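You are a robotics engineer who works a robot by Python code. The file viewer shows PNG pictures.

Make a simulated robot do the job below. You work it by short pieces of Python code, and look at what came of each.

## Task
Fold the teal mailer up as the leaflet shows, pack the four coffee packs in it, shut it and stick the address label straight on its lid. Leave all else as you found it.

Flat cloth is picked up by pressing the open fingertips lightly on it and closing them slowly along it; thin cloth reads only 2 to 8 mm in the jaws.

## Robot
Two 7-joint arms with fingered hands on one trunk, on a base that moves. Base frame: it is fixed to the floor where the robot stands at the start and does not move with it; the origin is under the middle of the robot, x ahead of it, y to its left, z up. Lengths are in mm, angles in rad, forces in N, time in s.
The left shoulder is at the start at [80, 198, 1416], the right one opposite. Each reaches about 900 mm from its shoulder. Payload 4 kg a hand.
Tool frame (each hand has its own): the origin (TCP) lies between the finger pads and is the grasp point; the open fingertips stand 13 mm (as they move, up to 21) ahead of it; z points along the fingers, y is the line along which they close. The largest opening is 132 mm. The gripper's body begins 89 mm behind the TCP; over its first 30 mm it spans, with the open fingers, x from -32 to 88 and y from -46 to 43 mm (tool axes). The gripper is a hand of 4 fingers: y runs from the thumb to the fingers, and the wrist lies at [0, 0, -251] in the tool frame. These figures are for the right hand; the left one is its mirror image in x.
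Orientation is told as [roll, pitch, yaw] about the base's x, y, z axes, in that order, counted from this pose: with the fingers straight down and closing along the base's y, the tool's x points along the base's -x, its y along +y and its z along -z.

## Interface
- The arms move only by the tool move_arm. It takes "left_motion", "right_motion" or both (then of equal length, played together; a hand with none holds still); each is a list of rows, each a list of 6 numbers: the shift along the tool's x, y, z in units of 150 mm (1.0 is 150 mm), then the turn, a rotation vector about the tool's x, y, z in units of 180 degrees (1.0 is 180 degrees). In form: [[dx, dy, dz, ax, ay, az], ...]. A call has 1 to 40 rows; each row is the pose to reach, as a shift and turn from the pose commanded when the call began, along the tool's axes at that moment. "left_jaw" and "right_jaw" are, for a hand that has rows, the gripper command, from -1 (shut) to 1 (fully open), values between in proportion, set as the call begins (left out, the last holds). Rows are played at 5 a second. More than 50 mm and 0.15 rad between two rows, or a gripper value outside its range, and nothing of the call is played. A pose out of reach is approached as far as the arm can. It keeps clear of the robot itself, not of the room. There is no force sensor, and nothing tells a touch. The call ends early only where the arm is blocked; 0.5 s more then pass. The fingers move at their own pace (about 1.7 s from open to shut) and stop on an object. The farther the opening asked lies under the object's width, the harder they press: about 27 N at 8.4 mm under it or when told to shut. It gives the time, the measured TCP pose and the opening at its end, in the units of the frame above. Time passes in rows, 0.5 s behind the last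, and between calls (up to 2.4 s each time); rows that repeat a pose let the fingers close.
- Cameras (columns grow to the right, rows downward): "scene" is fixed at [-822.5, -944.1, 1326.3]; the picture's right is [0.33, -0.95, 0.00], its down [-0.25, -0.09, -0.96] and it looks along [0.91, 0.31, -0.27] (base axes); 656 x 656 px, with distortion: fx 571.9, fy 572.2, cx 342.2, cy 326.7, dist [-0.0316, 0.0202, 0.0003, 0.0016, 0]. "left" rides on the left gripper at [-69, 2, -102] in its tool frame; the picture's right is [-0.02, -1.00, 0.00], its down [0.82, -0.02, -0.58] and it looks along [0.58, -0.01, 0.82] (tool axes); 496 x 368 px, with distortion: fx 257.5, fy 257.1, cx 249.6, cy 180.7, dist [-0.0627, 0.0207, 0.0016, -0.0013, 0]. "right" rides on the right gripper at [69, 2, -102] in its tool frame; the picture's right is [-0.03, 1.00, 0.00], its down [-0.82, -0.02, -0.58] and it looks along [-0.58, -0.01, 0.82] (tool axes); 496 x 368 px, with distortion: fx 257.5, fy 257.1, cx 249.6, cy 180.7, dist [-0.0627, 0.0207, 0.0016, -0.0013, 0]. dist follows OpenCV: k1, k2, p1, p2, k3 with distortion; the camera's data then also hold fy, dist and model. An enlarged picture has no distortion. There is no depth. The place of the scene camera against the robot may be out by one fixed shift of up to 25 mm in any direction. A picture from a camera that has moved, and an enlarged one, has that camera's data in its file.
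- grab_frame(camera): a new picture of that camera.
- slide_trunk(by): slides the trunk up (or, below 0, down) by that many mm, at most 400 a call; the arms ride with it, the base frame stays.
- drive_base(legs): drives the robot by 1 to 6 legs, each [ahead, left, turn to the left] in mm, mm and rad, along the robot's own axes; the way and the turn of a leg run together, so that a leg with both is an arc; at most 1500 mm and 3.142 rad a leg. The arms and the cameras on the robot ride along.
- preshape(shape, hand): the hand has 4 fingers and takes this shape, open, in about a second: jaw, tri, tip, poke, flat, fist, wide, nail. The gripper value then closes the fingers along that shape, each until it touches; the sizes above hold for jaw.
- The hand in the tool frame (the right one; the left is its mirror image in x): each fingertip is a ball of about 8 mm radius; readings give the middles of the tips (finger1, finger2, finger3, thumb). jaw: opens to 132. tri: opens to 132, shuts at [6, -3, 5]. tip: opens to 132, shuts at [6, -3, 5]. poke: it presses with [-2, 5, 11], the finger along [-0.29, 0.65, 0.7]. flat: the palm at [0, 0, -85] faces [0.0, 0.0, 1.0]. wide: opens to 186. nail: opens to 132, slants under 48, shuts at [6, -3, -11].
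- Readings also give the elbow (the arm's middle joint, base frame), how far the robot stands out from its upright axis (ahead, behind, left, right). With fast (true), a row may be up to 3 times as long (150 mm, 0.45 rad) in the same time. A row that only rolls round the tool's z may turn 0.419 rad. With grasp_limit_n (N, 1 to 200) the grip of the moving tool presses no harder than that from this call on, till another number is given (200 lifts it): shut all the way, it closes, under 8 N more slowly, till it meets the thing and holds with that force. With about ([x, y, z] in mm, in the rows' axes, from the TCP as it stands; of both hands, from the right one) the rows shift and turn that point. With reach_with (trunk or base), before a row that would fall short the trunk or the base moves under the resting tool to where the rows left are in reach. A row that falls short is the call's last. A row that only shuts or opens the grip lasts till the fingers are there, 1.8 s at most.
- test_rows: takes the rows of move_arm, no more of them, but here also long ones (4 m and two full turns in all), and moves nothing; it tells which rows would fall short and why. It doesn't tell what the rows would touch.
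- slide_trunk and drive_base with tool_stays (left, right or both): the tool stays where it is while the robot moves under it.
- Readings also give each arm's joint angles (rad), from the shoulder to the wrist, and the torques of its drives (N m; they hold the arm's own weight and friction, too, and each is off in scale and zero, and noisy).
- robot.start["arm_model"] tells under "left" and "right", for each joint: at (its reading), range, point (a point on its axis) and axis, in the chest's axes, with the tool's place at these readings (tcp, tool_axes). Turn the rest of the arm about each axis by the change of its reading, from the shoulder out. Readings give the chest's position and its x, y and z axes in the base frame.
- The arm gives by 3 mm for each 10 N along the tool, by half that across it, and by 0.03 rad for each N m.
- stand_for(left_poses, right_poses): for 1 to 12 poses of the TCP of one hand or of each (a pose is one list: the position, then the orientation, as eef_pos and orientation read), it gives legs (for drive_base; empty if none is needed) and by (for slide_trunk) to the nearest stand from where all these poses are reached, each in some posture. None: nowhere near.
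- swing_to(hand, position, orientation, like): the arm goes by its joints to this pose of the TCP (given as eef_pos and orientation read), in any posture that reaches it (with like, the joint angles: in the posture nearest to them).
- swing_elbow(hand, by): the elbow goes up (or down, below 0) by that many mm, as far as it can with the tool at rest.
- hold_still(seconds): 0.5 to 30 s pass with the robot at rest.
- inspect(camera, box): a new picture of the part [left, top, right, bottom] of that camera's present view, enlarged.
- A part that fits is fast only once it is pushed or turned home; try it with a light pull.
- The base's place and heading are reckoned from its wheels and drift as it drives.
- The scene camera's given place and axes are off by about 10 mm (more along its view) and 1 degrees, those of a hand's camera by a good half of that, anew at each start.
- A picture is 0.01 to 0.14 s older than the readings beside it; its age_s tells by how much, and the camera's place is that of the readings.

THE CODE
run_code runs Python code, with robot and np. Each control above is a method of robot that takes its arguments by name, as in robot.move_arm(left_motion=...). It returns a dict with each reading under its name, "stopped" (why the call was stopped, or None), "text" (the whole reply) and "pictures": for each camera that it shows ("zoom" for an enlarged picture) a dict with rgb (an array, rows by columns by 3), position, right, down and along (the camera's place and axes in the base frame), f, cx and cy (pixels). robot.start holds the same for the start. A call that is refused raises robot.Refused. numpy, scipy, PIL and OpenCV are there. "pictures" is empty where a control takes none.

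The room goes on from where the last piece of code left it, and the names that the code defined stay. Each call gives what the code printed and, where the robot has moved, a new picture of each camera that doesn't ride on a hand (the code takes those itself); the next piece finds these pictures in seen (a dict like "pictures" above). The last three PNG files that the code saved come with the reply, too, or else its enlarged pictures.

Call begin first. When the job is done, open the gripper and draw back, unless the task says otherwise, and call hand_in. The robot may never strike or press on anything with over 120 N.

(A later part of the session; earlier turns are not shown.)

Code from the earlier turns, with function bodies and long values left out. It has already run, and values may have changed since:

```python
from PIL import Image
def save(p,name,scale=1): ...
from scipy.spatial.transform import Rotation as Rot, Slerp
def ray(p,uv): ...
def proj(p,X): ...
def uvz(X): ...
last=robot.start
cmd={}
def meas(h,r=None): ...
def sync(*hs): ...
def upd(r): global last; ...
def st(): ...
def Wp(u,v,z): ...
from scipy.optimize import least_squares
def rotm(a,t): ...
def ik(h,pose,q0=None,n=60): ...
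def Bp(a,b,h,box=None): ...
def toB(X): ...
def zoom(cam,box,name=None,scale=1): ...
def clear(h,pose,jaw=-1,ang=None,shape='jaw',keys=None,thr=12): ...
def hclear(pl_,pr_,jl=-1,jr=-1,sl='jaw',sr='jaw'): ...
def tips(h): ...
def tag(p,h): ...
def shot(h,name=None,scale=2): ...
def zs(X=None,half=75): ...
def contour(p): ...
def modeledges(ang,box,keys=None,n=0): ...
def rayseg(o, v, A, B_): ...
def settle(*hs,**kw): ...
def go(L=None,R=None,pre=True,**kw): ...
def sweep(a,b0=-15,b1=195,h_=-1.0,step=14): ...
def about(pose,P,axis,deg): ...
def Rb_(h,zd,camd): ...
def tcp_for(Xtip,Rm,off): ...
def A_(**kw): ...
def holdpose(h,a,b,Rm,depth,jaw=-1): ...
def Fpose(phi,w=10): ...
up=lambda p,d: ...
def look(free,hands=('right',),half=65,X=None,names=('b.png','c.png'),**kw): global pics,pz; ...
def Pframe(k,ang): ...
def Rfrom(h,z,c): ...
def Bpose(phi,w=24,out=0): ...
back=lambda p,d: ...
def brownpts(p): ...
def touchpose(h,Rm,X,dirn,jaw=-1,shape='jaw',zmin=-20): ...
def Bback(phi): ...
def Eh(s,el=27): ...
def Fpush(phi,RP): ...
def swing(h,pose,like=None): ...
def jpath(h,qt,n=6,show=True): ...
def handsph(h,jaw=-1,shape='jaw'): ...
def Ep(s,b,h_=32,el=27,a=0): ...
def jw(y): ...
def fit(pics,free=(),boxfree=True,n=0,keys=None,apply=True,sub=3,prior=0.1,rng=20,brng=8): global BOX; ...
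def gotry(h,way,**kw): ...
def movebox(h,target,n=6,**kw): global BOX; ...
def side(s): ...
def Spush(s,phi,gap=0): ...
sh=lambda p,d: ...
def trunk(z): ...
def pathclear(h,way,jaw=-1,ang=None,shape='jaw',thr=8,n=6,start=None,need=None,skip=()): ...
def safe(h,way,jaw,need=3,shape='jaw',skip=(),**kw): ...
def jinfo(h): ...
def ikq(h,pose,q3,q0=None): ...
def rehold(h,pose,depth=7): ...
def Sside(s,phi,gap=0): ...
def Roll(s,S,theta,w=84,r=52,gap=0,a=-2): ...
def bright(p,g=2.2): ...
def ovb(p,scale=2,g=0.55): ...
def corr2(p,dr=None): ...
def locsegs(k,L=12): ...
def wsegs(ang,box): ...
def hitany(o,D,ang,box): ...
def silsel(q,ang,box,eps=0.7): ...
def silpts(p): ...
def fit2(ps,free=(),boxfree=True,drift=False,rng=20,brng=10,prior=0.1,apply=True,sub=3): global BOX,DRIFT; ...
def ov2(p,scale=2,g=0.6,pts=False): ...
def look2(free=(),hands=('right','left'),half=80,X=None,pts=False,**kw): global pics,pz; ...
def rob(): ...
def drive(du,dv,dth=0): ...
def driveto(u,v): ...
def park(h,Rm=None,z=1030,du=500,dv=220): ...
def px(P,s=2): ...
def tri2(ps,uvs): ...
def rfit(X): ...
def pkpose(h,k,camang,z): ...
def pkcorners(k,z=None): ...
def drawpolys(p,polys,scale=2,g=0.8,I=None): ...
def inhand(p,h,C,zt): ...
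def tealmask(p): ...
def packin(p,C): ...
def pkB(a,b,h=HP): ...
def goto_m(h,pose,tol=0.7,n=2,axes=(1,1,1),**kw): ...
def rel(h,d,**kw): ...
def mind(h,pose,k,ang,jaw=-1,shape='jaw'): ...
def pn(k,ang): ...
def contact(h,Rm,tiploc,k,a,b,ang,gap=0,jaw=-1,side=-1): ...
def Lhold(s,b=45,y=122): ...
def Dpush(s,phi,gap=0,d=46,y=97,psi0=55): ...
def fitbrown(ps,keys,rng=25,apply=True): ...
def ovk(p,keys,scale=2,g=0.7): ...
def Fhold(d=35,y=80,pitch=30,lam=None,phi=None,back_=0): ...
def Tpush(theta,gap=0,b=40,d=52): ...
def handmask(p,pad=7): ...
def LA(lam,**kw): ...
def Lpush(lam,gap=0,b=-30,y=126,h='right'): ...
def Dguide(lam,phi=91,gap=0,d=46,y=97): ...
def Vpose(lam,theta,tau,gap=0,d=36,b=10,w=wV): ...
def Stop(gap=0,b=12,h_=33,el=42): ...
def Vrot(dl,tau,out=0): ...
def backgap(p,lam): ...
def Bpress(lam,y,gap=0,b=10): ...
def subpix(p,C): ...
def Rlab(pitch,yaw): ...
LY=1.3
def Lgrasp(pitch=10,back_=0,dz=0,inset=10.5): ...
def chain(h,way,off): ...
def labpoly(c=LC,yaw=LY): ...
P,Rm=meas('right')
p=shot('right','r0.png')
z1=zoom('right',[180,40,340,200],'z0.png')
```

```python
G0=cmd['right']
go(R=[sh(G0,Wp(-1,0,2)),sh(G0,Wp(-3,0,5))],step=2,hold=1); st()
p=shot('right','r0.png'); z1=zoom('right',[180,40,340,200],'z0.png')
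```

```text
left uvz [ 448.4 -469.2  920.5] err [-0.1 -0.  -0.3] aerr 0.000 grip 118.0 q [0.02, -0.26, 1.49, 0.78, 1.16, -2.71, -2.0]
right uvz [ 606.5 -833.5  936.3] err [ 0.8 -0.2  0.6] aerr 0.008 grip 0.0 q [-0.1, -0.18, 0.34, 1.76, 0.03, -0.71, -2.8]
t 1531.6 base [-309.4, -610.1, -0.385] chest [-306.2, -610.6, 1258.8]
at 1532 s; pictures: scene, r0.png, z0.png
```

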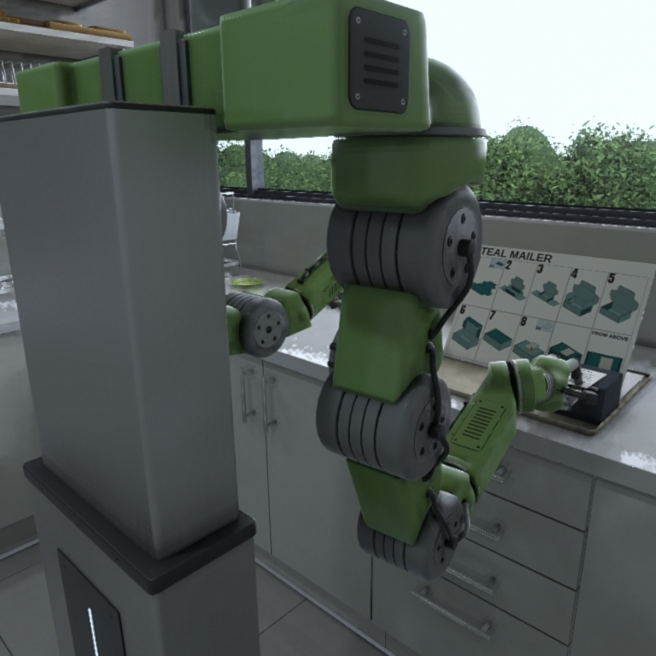

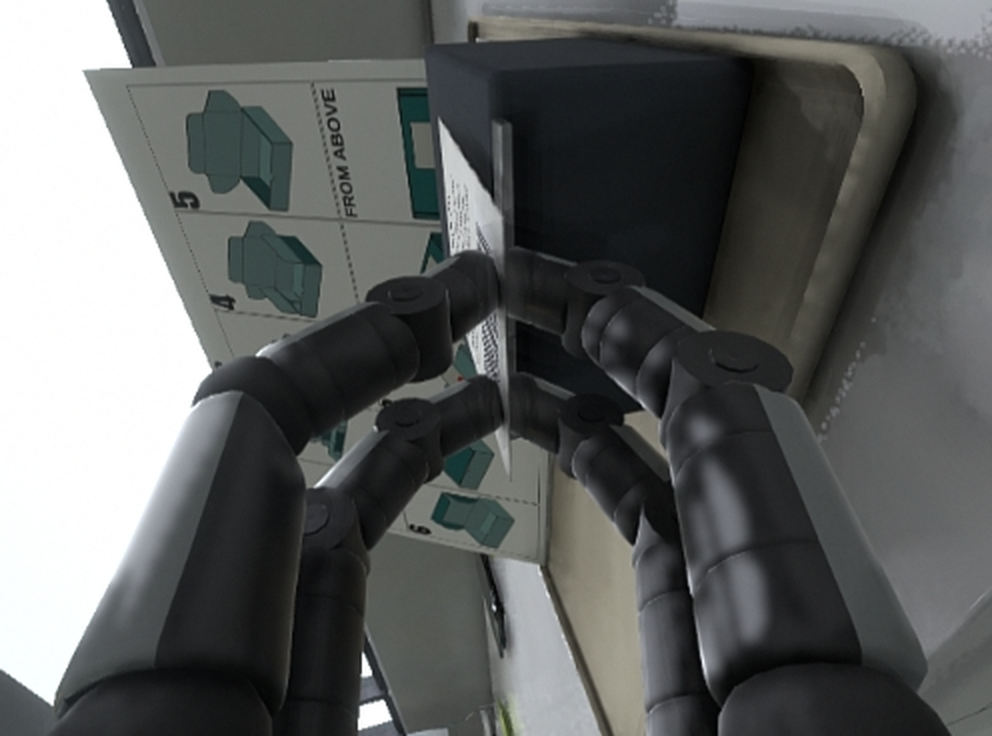

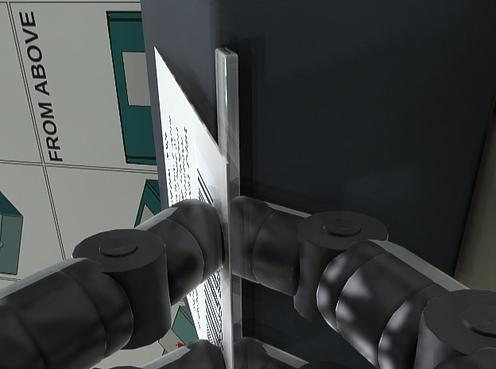

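```python
go(R=[sh(G0,Wp(-7,0,20))],step=2.5,hold=1); st()
p=shot('right','r0.png'); z1=zoom('right',[180,40,340,200],'z0.png')
```

```text
left uvz [ 448.5 -469.2  920.5] err [ 0.   0.  -0.3] aerr 0.000 grip 118.0 q [0.02, -0.26, 1.49, 0.78, 1.16, -2.71, -2.0]
right uvz [ 601.8 -833.1  951.9] err [0.1 0.2 1.2] aerr 0.008 grip 0.0 q [-0.1, -0.2, 0.37, 1.79, 0.05, -0.77, -2.79]
t 1533.3 base [-309.4, -610.1, -0.385] chest [-306.2, -610.6, 1258.8]
at 1533 s; pictures: scene, r0.png, z0.png
```

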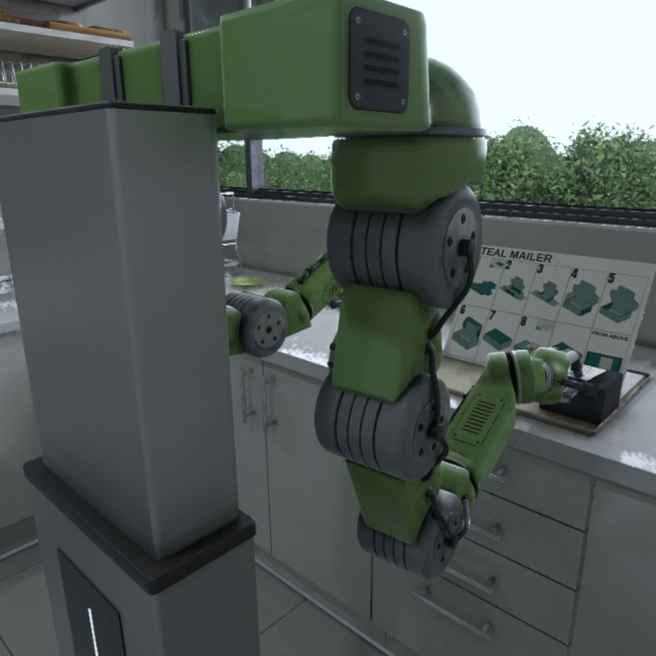

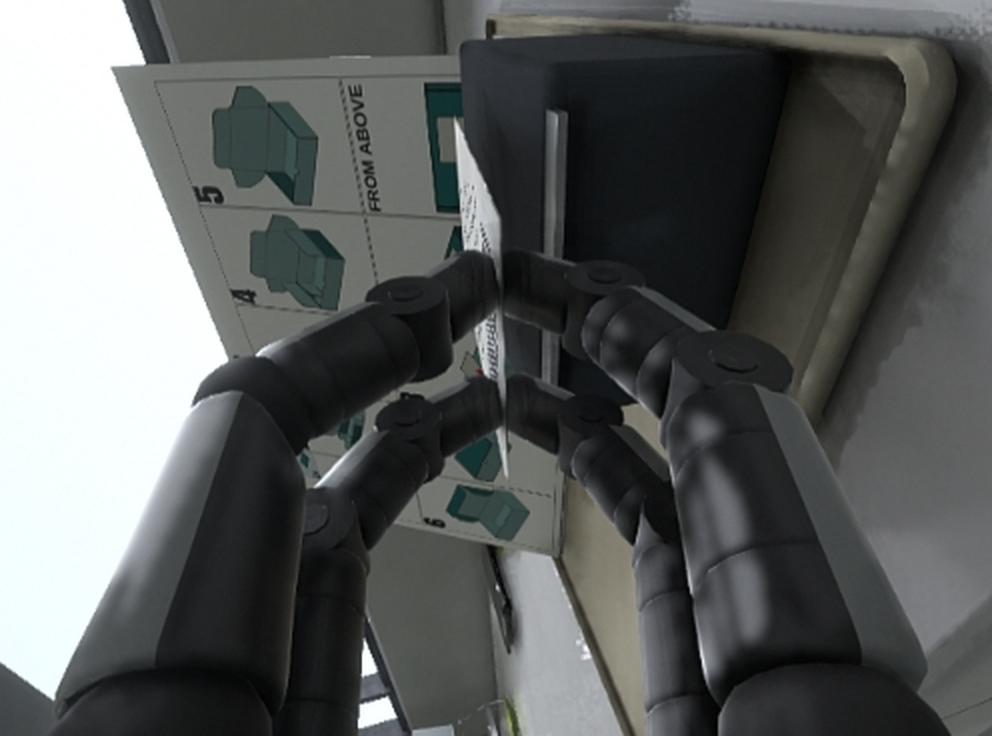

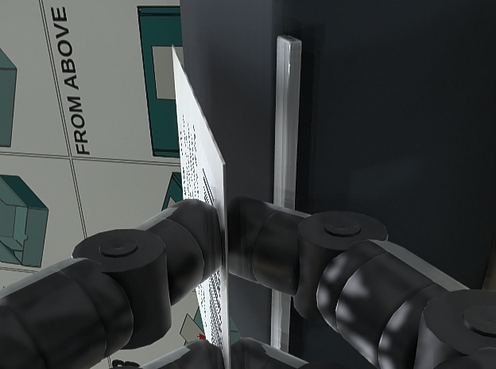

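```python
go(R=[sh(G0,Wp(-20,0,60))],step=6,hold=1); st()
p=shot('right','r0.png'); z1=zoom('right',[180,40,340,200],'z0.png')
upd(robot.hold_still(seconds=3))
z2=zoom('right',[180,40,340,200],'z1.png')
```

```text
left uvz [ 448.5 -469.2  920.5] err [ 0.   0.  -0.3] aerr 0.000 grip 118.0 q [0.02, -0.26, 1.49, 0.78, 1.16, -2.71, -2.0]
right uvz [ 588.6 -833.2  992.3] err [-0.1  0.2  1.6] aerr 0.009 grip 0.0 q [-0.11, -0.24, 0.45, 1.88, 0.11, -0.92, -2.77]
t 1535.3 base [-309.4, -610.1, -0.385] chest [-306.2, -610.6, 1258.8]
at 1538 s; pictures: scene, r0.png, z0.png, z1.png
```

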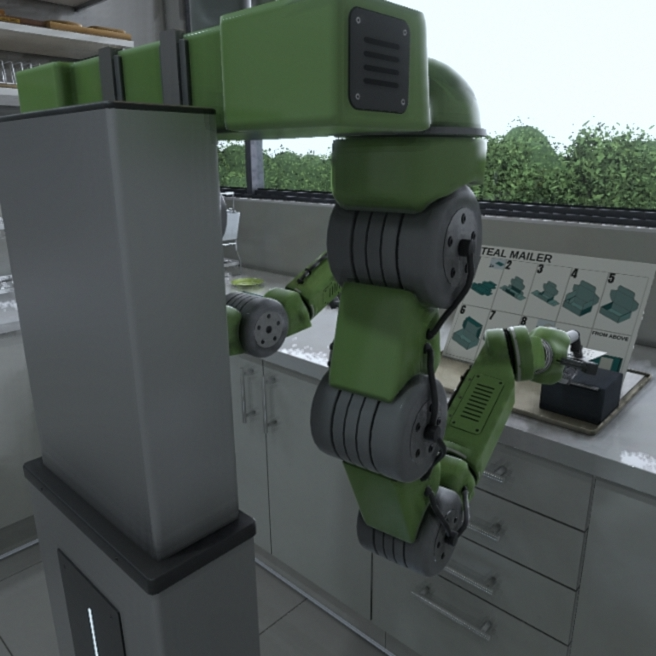

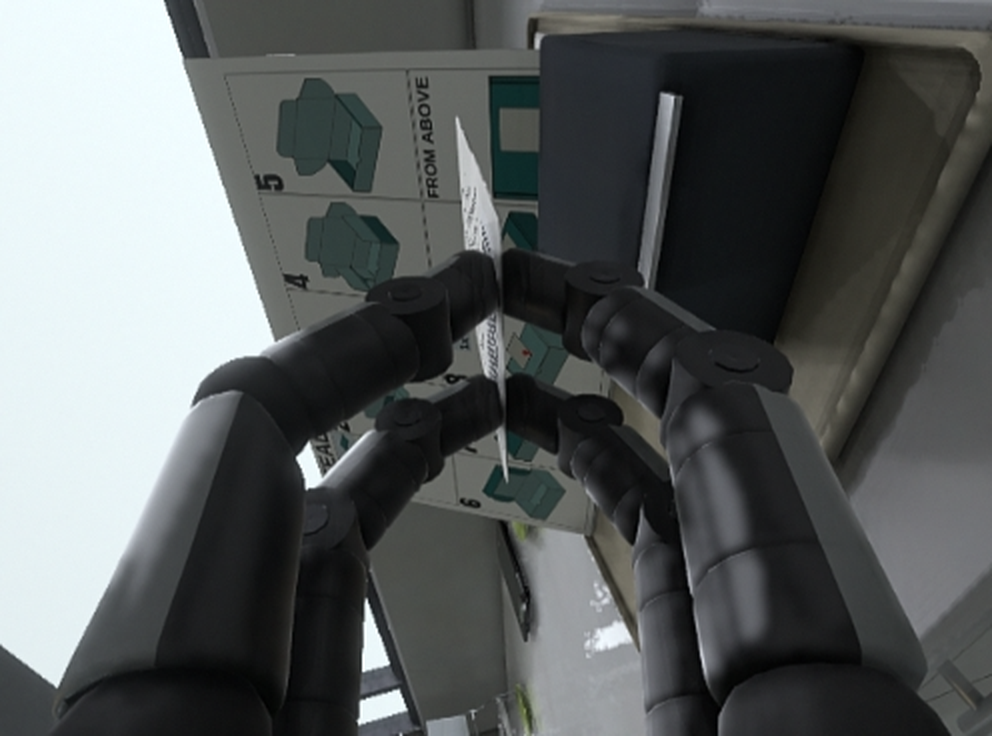

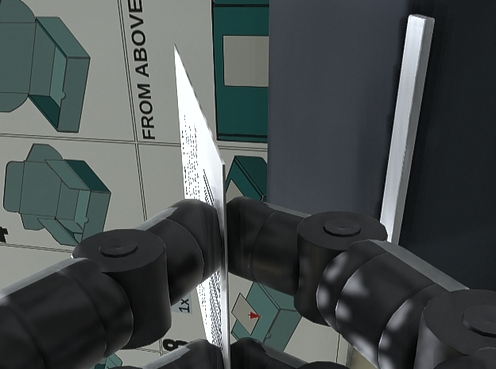

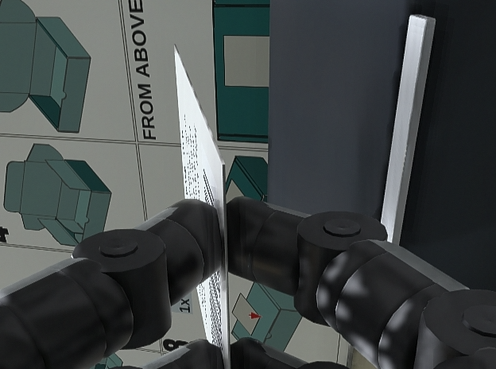

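```python
r=upd(robot.slide_trunk(by=100)); sync()
go(R=[(Wp(560,-800,1090),Rlab(20,LY))],step=15); st()
p=shot('right','r0.png')
```

```text
left uvz [ 447.7 -470.5 1019.1] err [-0.4  0.3  0.2] aerr 0.002 grip 118.0 q [0.02, -0.26, 1.5, 0.77, 1.15, -2.7, -2.01]
right uvz [ 559.2 -797.5 1090.7] err [-0.8  2.5  0.7] aerr 0.014 grip 0.0 q [-0.24, -0.29, 0.5, 1.94, 0.02, -1.12, -2.6]
t 1541.4 base [-309.4, -610.1, -0.385] chest [-306.0, -610.0, 1356.3]
at 1541 s; pictures: scene, r0.png
```

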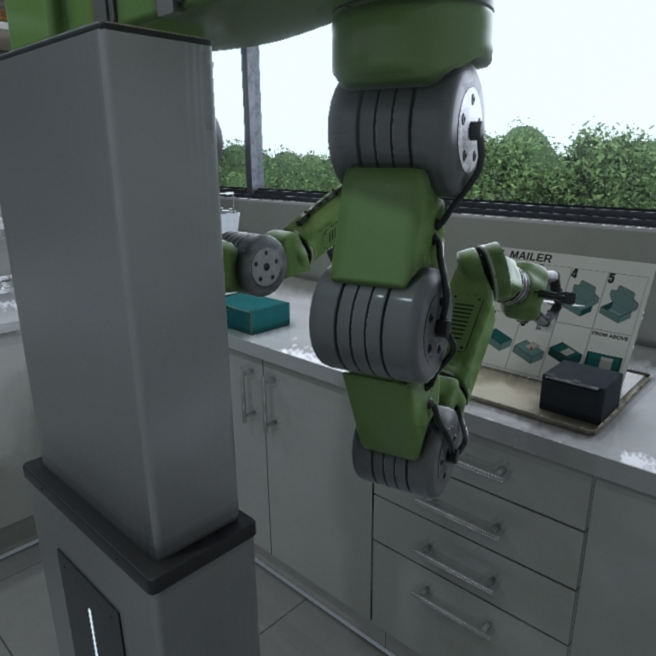

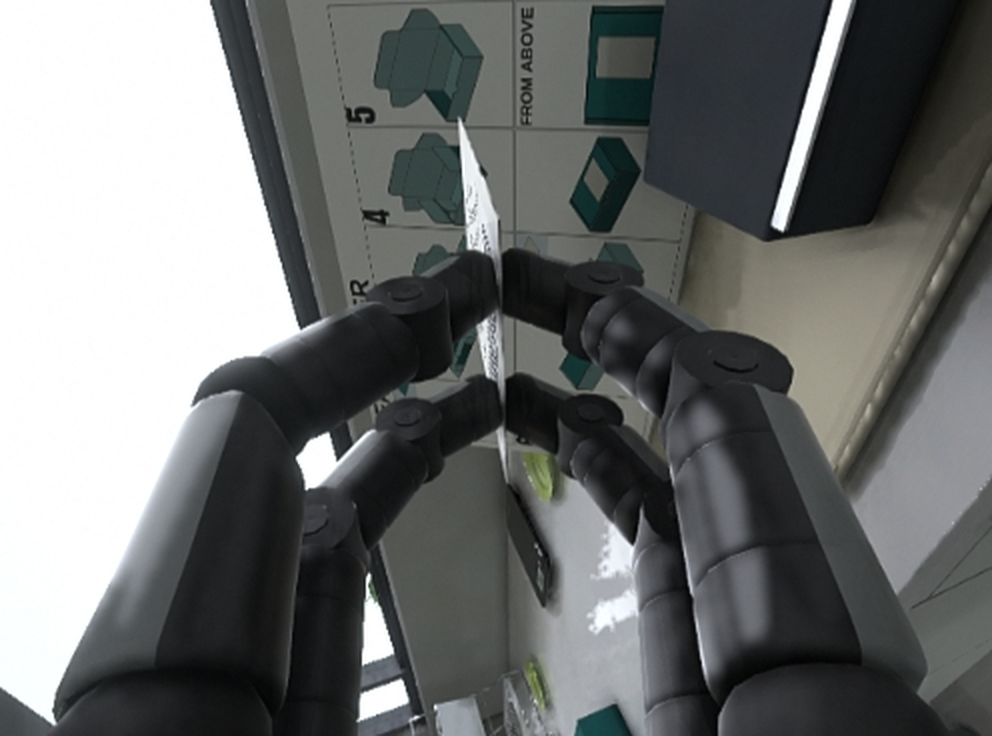

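```python
go(R=[(Wp(620,-830,1110),Rlab(30,LY))],step=15); st()
p=shot('right','r0.png')
def upright(z,name,s=2):
    I=np.rot90(np.asarray(z['rgb']),-1); I=(255*(I/255.)**0.7).astype(np.uint8); Image.fromarray(I).resize((I.shape[1]*s,I.shape[0]*s),Image.LANCZOS).save(name)
c=proj(p,Wp(770,-845,895))[0]; print(c)
z=zoom('right',[c[0]-90,max(0,c[1]-50),c[0]+60,max(0,c[1]-50)+130]); upright(z,'z0.png')
```

```text
left uvz [ 448.4 -470.6 1018.9] err [0.3 0.1 0. ] aerr 0.002 grip 118.0 q [0.02, -0.26, 1.51, 0.77, 1.15, -2.71, -2.01]
right uvz [ 620.4 -828.1 1111.3] err [0.4 1.9 1.3] aerr 0.007 grip 0.0 q [-0.11, -0.05, 0.63, 1.7, 0.33, -1.46, -2.65]
t 1542.8 base [-309.4, -610.1, -0.385] chest [-304.9, -611.3, 1355.6]
[343.4  50.5]
at 1543 s; pictures: scene, r0.png, z0.png
```

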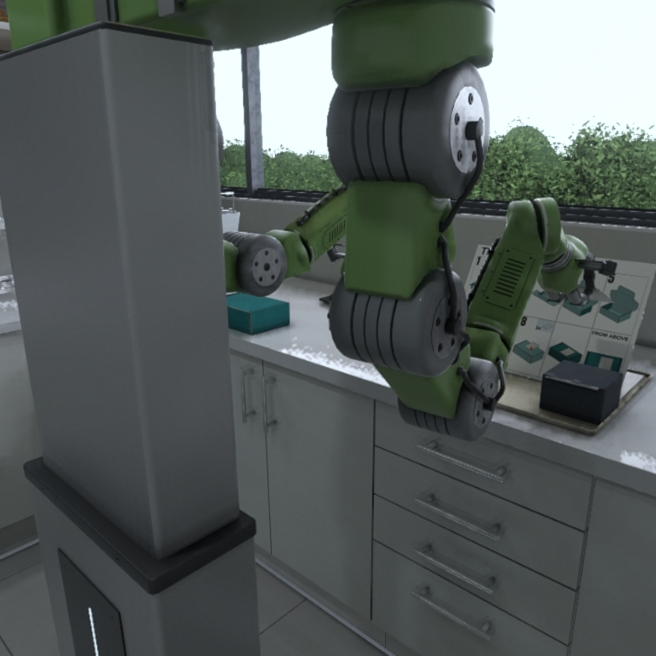

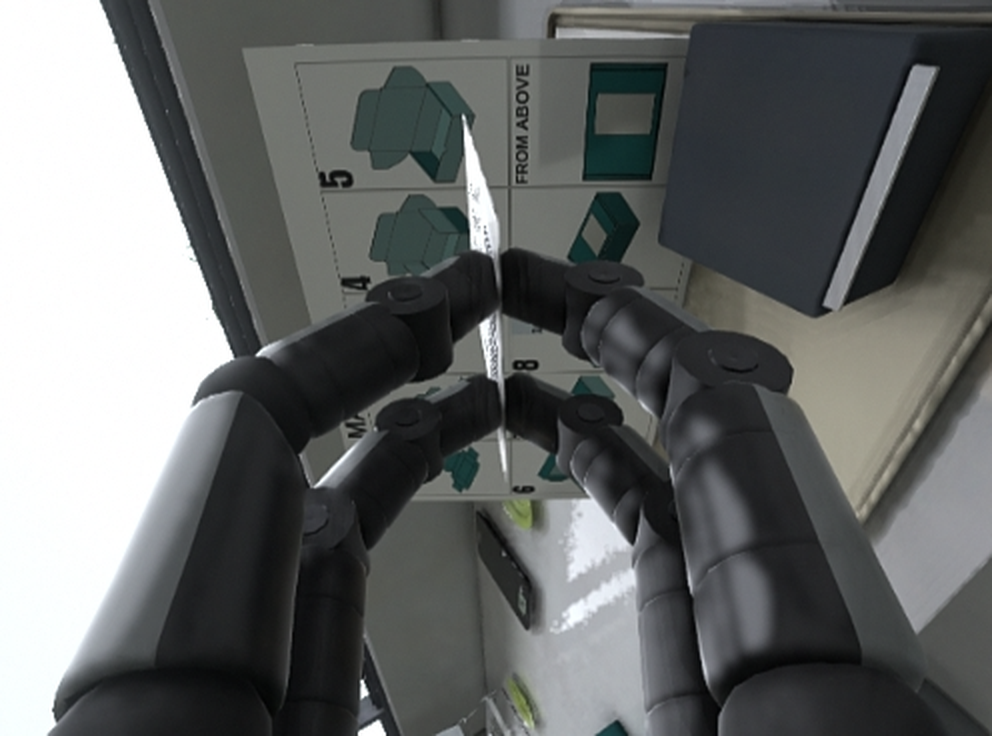

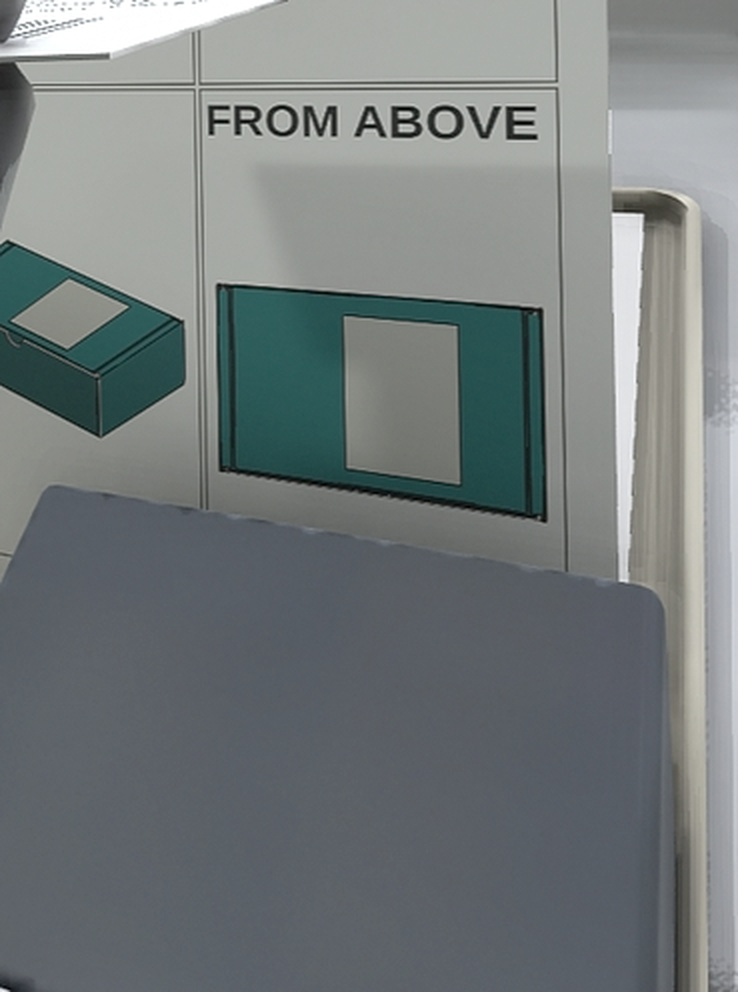

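```python
go(R=[(Wp(540,-800,1060),Rlab(30,0))],step=18)
(u0,v0),_=rob(); print(u0,v0,last['chest position'])
def Rhold(lean=15,side=10): 
    return Rb_('left',(np.sin(np.radians(lean)),-np.sin(np.radians(side)),-np.cos(np.radians(lean))),(0,1,0))
for ur,vr,dz in [(0,60,0),(0,100,0),(0,140,0),(-30,100,0),(20,100,0),(0,100,-50)]:
    off=Wp(ur-u0,vr-v0,dz)
    def ch(h,ws):
        q=None; a=(cmd[h][0]+off,cmd[h][1]); out=[]
        for w in ws:
            for s in np.linspace(0,1,9)[1:]:
                Rm=(Rot.from_rotvec(Rot.from_matrix(w[1]@a[1].T).as_rotvec()*s).as_matrix())@a[1]
                q,e,ea=ik(h,(a[0]*(1-s)+w[0]*s-off,Rm),q)
            out.append((np.round(q,2).tolist(),round(float(e),1))); a=w
        return out
    print(ur,vr,dz,'R',ch('right',[(Bp(-51,-19.6,95),Rlab(35,0)),(Bp(-100,-19.6,110),Rlab(35,0))]))
    print('     L',ch('left',[(Bp(45,-19.6,85),Rhold(15,0))]))
```

```text
-51.182664820009975 -682.151526291573 [-305.7, -610.4, 1355.0]
0 60 0 R [([-0.71, -0.05, 0.4, 1.5, -0.27, -1.32, -1.99], 0.0), ([-0.8, -0.17, 0.44, 1.64, -0.27, -1.45, -1.91], 0.1)]
     L [([-0.27, 0.49, 0.57, 0.7, 0.51, -1.82, -2.31], 0.0)]
0 100 0 R [([-0.62, -0.13, 0.41, 1.59, -0.23, -1.28, -2.08], 0.0), ([-0.71, -0.26, 0.45, 1.73, -0.23, -1.4, -2.0], 0.1)]
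     L [([-0.34, 0.56, 0.52, 0.65, 0.47, -1.79, -2.26], 0.0)]
0 140 0 R [([-0.53, -0.21, 0.42, 1.66, -0.17, -1.23, -2.2], 0.0), ([-0.61, -0.34, 0.46, 1.81, -0.18, -1.34, -2.11], 0.1)]
     L [([-0.41, 0.65, 0.46, 0.58, 0.43, -1.74, -2.21], 0.1)]
-30 100 0 R [([-0.58, -0.05, 0.39, 1.51, -0.21, -1.24, -2.13], 0.0), ([-0.66, -0.19, 0.44, 1.66, -0.21, -1.35, -2.06], 0.1)]
     L [([-0.32, 0.76, 0.35, 0.53, 0.42, -1.67, -2.32], 0.1)]
20 100 0 R [([-0.66, -0.19, 0.42, 1.64, -0.24, -1.31, -2.05], 0.0), ([-0.76, -0.31, 0.46, 1.78, -0.25, -1.43, -1.96], 0.1)]
     L [([-0.35, 0.45, 0.61, 0.71, 0.5, -1.85, -2.22], 0.0)]
0 100 -50 R [([-0.62, -0.14, 0.5, 1.65, -0.14, -1.43, -2.12], 0.0), ([-0.71, -0.26, 0.54, 1.79, -0.14, -1.55, -2.03], 0.1)]
     L [([-0.34, 0.56, 0.63, 0.65, 0.55, -1.94, -2.2], 0.0)]
at 1544 s; pictures: scene
```

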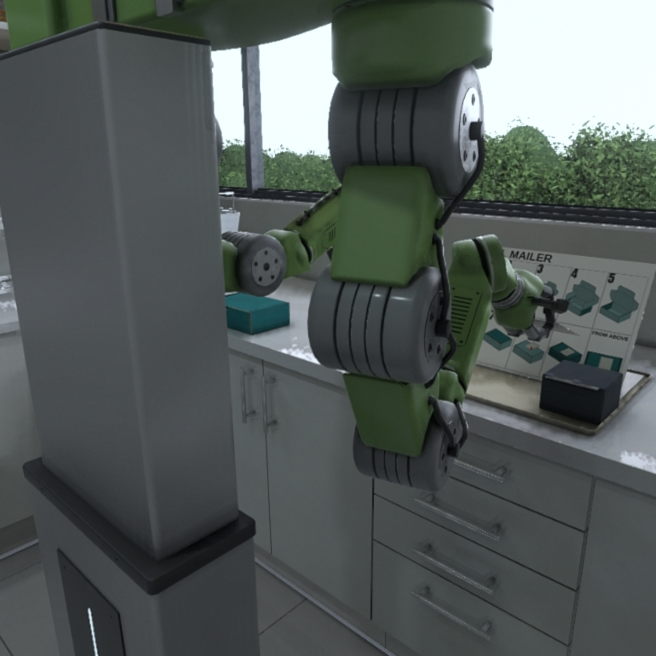

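```python
driveto(20,90); st()
p=shot('right','r0.png'); pl=shot('left','l0.png')
```

```text
robot [15.9 67.8] -0.384 []
left uvz [ 511.8  277.2 1021.1] err [0. 0. 0.] aerr 0.000 grip 118.0 q [0.02, -0.26, 1.5, 0.77, 1.15, -2.7, -2.01]
right uvz [ 602.2  -50.  1060.5] err [0. 0. 0.] aerr 0.000 grip 0.0 q [-0.26, -0.32, 0.58, 1.91, 0.11, -1.36, -2.51]
t 1549.1 base [40.7, 56.5, -0.384] chest [42.1, 56.7, 1355.6]
at 1549 s; pictures: scene, r0.png, l0.png
```

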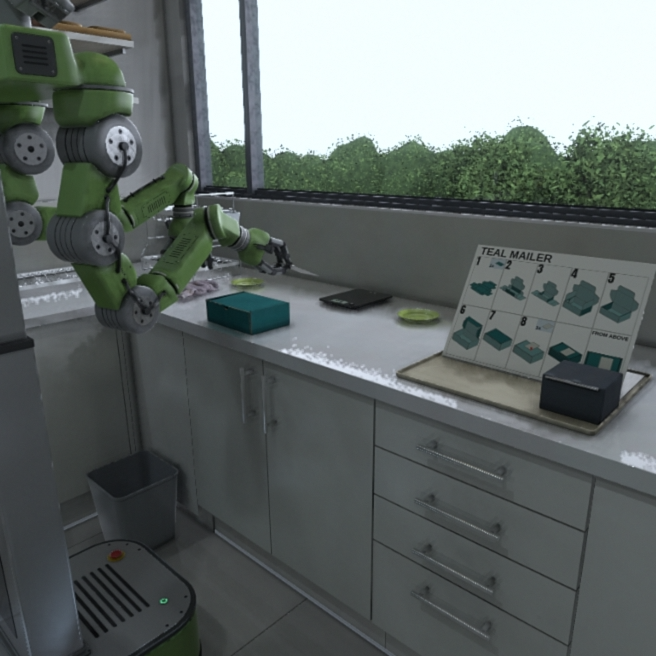

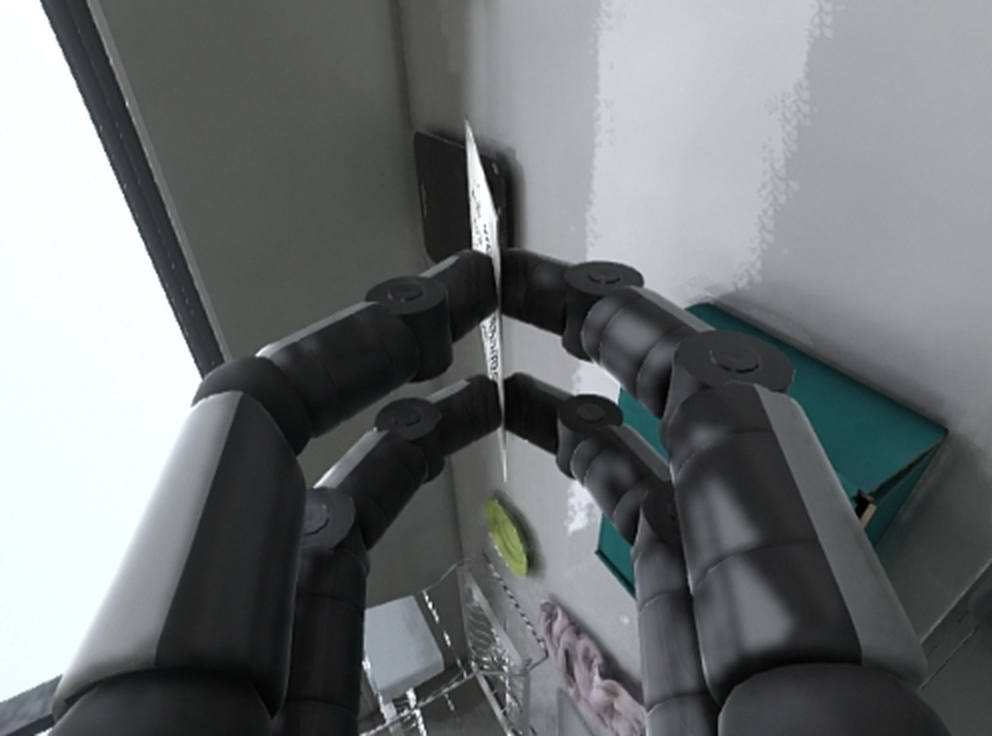

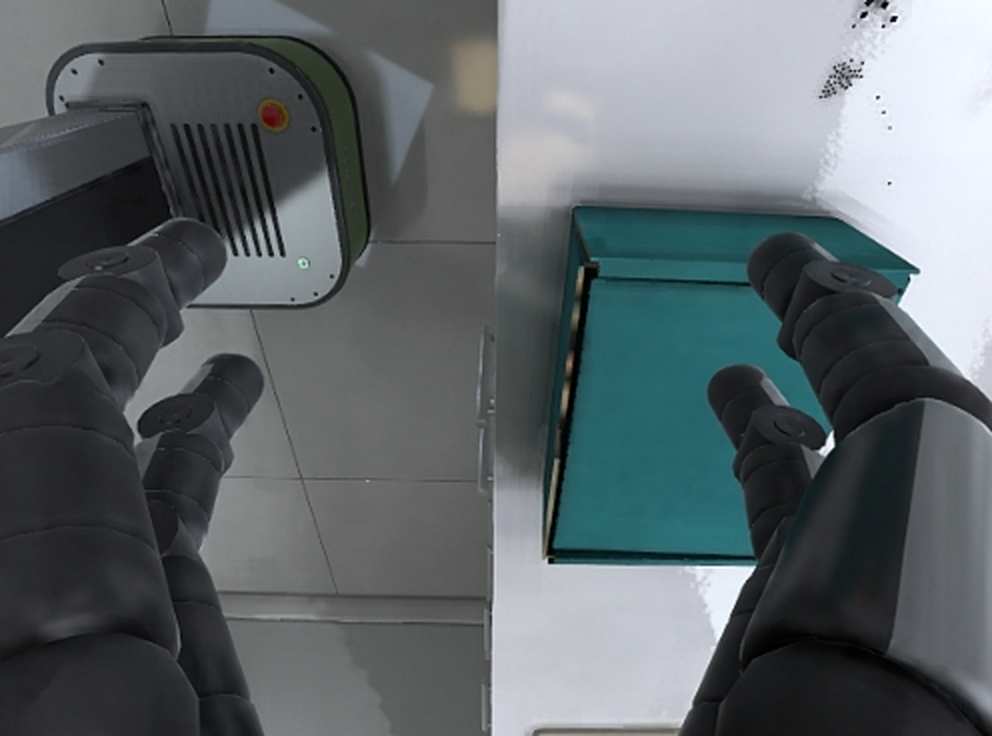

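```python
RV=Rb_('left',(0,0,-1),(0,1,0))
go(L=[(Bp(-5,90,150),RV)],lj=1,step=25); settle('left')
pa=shot('left')
go(L=[(Bp(-5,20,150),RV)],step=25); settle('left'); st()
pb=shot('left'); pz=zs(Bp(0,0,50),48); pr=shot('right')
fit2([pz,pa,pb,pr],free=(),drift=True,brng=20)
Image.fromarray(np.vstack([ov2(p,2,0.6,False) for p in (pa,pb)])).save('b.png'); Image.fromarray(ov2(pz,1.3,0.75,False)).save('a.png')
```

```text
left uvz [ 624.5  159.  1001.1] err [-1.1 -0.2 -0.1] aerr 0.004 grip 131.4 q [-0.21, 0.4, 0.95, 0.51, 0.88, -2.35, -2.06]
right uvz [ 600.3  -51.5 1060.7] err [-1.9 -1.4  0.2] aerr 0.001 grip 0.0 q [-0.26, -0.32, 0.58, 1.92, 0.11, -1.35, -2.51]
t 1553.3 base [40.7, 56.5, -0.384] chest [41.8, 56.8, 1357.1]
fit2 box [626.4 147.3   1. ] {} drift [-0.  14.7  1.3] med 0.63 inl 0.75
at 1553 s; pictures: scene, b.png, a.png
```

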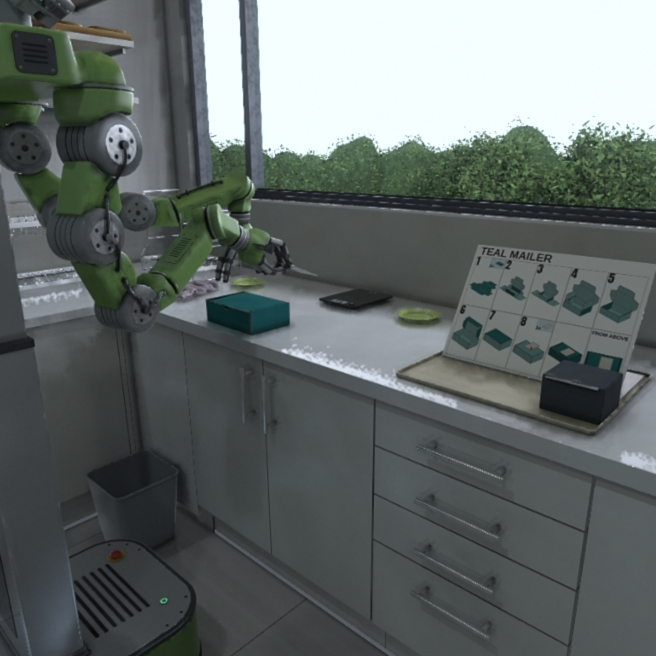

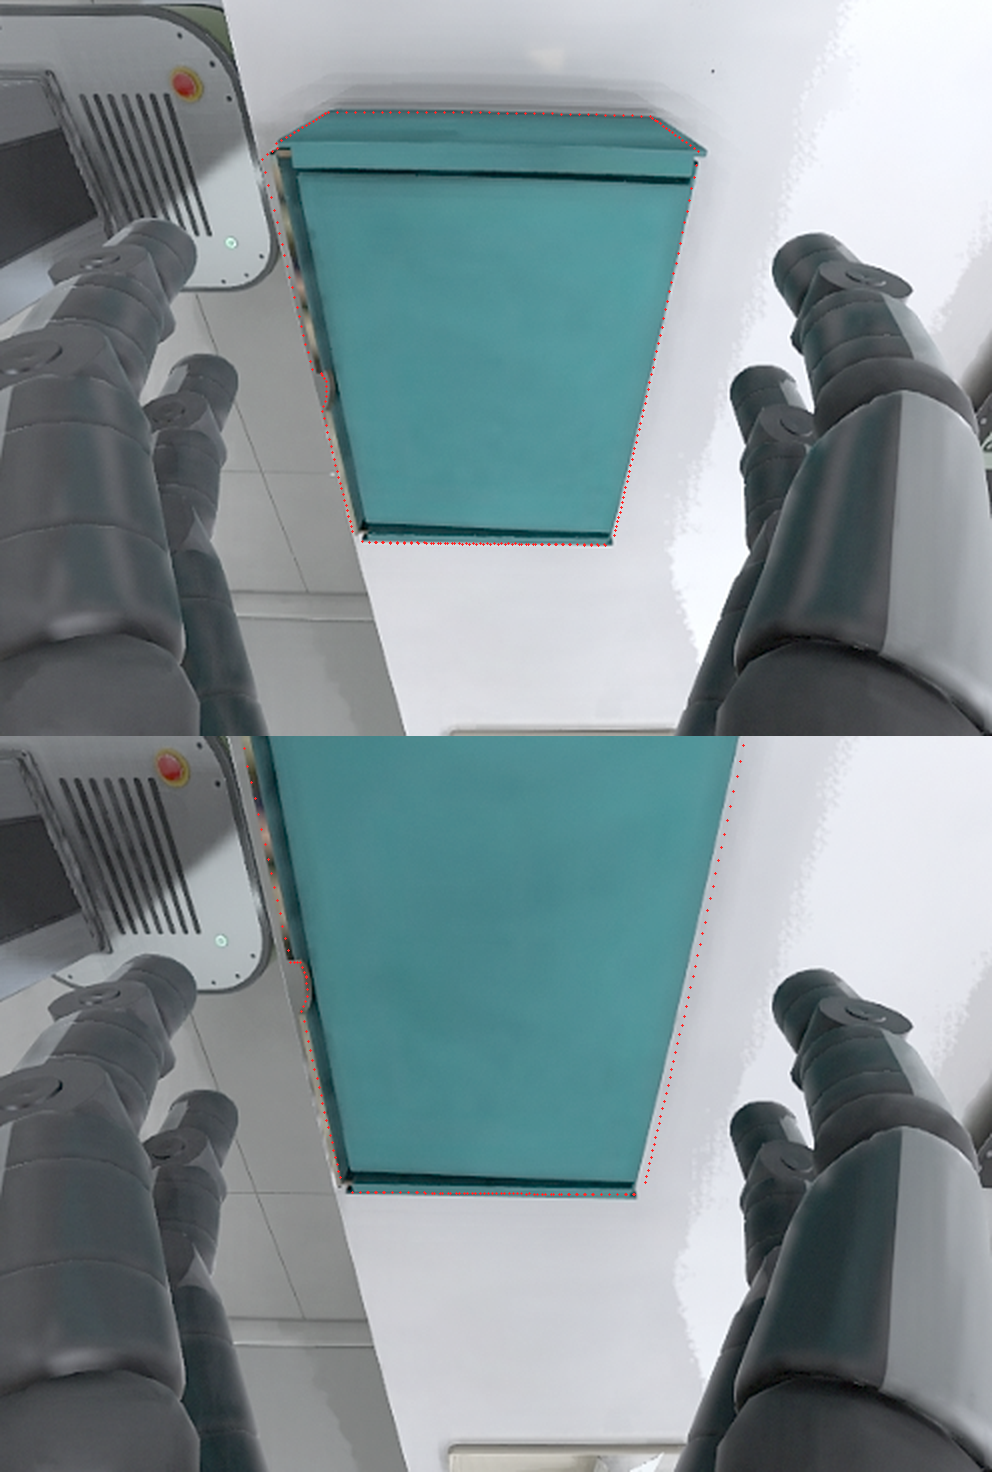

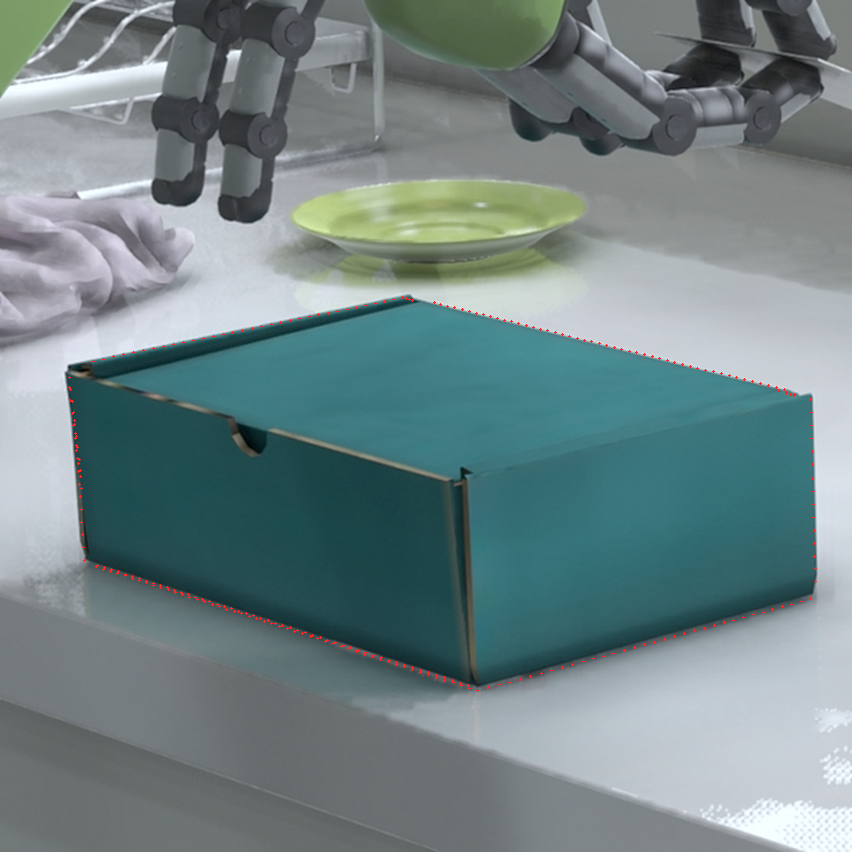

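```python
go(L=[(Bp(5,95,160),RV)],step=25)
def Rbl(pitch,yaw=0,roll=0):
    t=np.radians(pitch); y=np.radians(yaw); Rm=Rb_('right',(np.cos(t)*np.cos(y),np.cos(t)*np.sin(y),-np.sin(t)),(np.sin(y),-np.cos(y),0))
    return Rm@rotm([0,0,1],np.radians(roll))
def Pin(a,b,h,pitch,yaw=0,roll=0):
    Rm=Rbl(pitch,yaw,roll); return (Bp(a,b,h)-Rm[:,2]*5,Rm)
w=Pin(-46.5,-19.6,135,15)
print(clear('right',w,thr=60),hclear(cmd['left'],w,1,-1))
go(R=[Pin(-46.5,-60,175,22),w],step=18,astep=0.06); settle('left','right'); st()
pl=shot('left','l0.png'); pr=shot('right','r0.png'); pz=zs(Bp(0,0,80),48); save(pz,'a.png',1.3)
```

```text
{'F': 33.5, 'lid': 39.9, 'tuck': 39.9} 59.3
left uvz [ 629.3  241.1 1012.2] err [-0.5 -1.2  1. ] aerr 0.004 grip 131.4 q [-0.06, 0.38, 0.99, 0.52, 0.92, -2.41, -2.17]
right uvz [576.2 127.4 987.1] err [ 0.8  0.6 -0.4] aerr 0.006 grip 0.0 q [-0.81, -0.15, 0.3, 1.61, -0.79, -1.06, -1.75]
t 1558.3 base [40.7, 56.5, -0.384] chest [42.2, 58.0, 1359.8]
at 1558 s; pictures: scene, l0.png, r0.png, a.png
```

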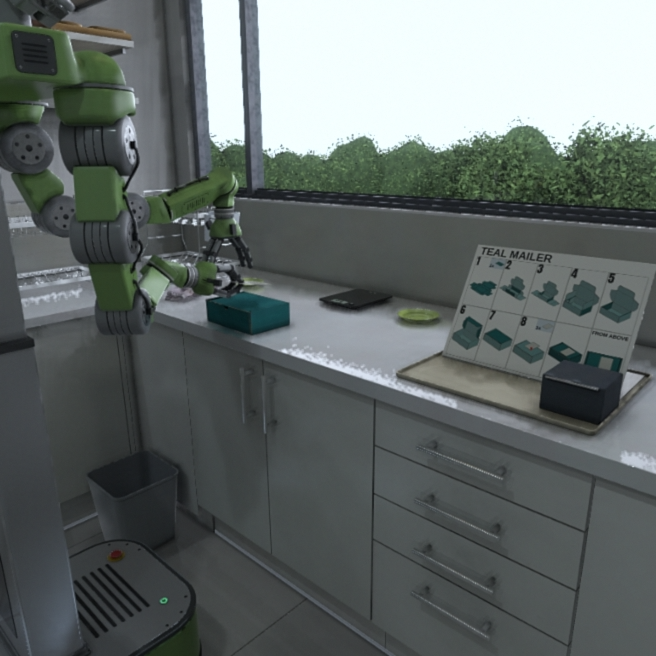

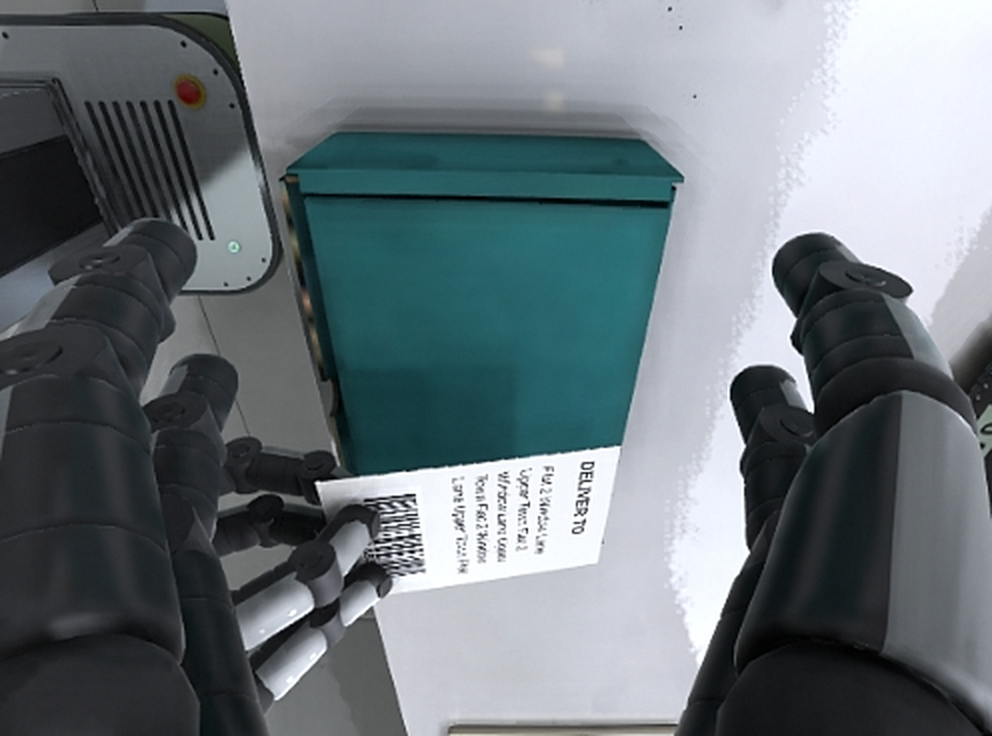

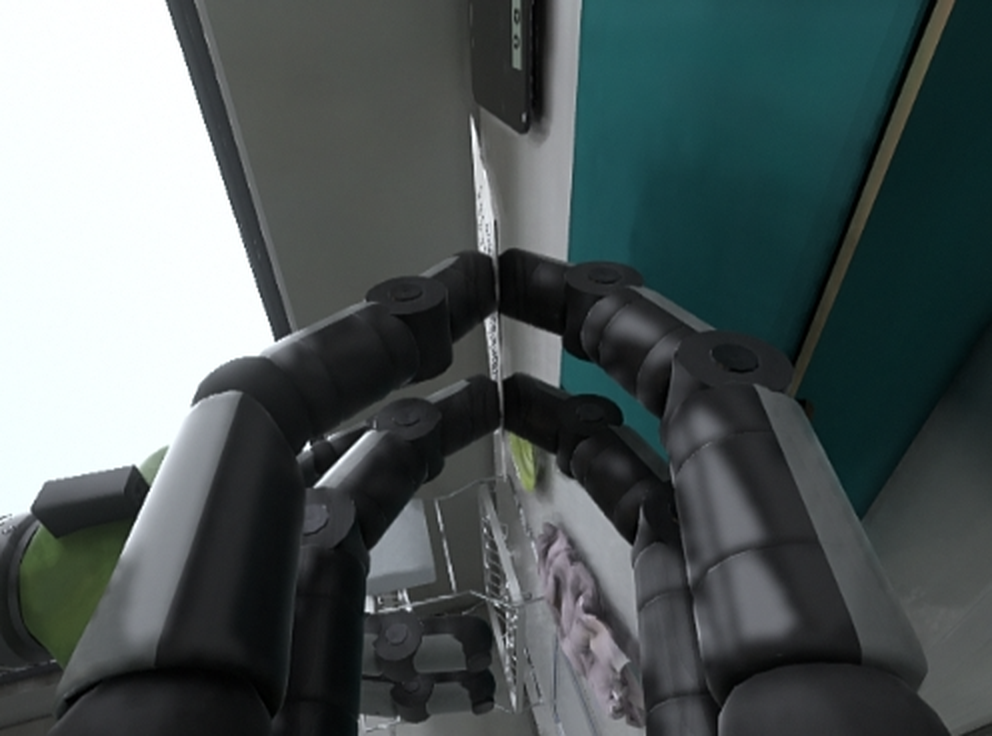

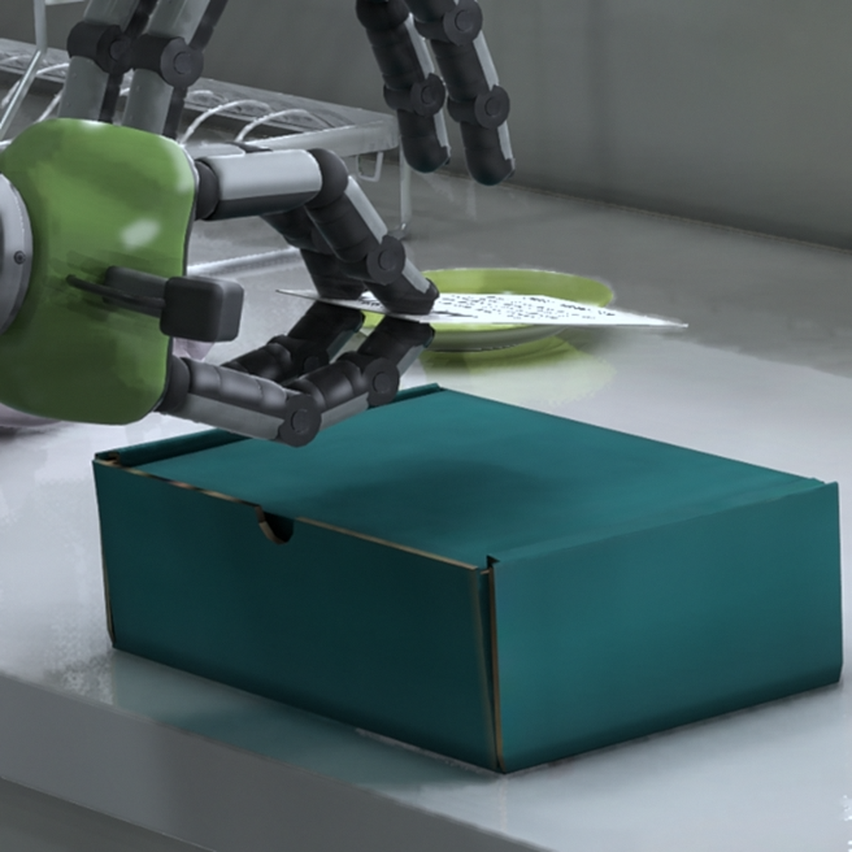

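```python
LCORN={'nl':(-57,38),'fl':(57,38),'fr':(57,-38),'nr':(-57,-38)}
def labpts(x):  # x: a,b,h,yaw,pitch(down),roll in box frame
    Rm=Rot.from_euler('ZYX',x[3:6],degrees=True).as_matrix()
    return {k:np.array(x[:3])+Rm@np.array([a,b,0.]) for k,(a,b) in LCORN.items()}
def fitlab(obs,x0,w=None):
    def res(x):
        P=labpts(x); out=[]
        for p,k,uv,wt in obs:
            q=corr2(p); o,v=ray(q,uv); d=Bp(*P[k])-o; out.append(wt*np.cross(d,v[0]))
        return np.concatenate(out+[(x-x0)*0.01])
    s=least_squares(res,np.array(x0,float)); r=np.linalg.norm(s.fun[:-6].reshape(-1,3),axis=1)
    print('label',np.round(s.x,1),'res',np.round(r,1)); print({k:np.round(v,1).tolist() for k,v in labpts(s.x).items()}); return s.x
S2=lambda x,y,s=2:(np.array([x,y])+.5)/s-.5
fit2([pz,pl],free=(),drift=True,brng=8,apply=False)
obsL=[(pl,'nl',S2(316,481),1),(pl,'fl',S2(622,446),1),(pl,'fr',S2(596,564),1)]
obsR=[(pr,'fr',S2(472,116),1),(pr,'nr',S2(497,220),1),(pr,'nl',S2(504,480),1)]
obsS=[(pz,'nl',S2(277,290,1.3),.6),(pz,'fr',S2(688,326,1.3),.6)]
x0=np.array([0,-19.6,125,0,10,0.])
fitlab(obsL,x0); fitlab(obsR,x0); xl=fitlab(obsL+obsR+obsS,x0)
print(np.round(toB(tips('right')),1))
```

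```text
fit2 box [624.7 146.5   0.4] {} drift [-1.6 13.9  0.6] med 0.64 inl 0.71
label [ -0.9 -18.5 127.6  -1.   10.6  -1.2] res [0. 0. 0.]
{'nl': [-56.5, 20.4, 137.4], 'fl': [55.6, 18.6, 116.4], 'fr': [54.6, -57.4, 117.9], 'nr': [-57.4, -55.5, 138.9]}
label [ -0.6 -18.1 127.    0.2   9.9  -0.2] res [0. 0. 0.]
{'nl': [-56.9, 19.6, 136.7], 'fl': [55.4, 20.1, 117.0], 'fr': [55.7, -55.9, 117.3], 'nr': [-56.6, -56.4, 136.9]}
label [ -1.1 -18.4 127.4  -0.1   9.7  -0.3] res [0.5 0.2 0.7 0.7 0.4 0.3 0.5 0.7]
{'nl': [-57.3, 19.7, 136.8], 'fl': [55.1, 19.4, 117.5], 'fr': [55.0, -56.6, 117.9], 'nr': [-57.4, -56.3, 137.2]}
[[-47.5 -37.5 130.9]
 [-47.4  -1.3 130.1]
 [-45.8  -1.4 139.4]
 [-45.3 -37.6 139.8]]
at 1558 s; pictures: none, as the robot has not moved
```

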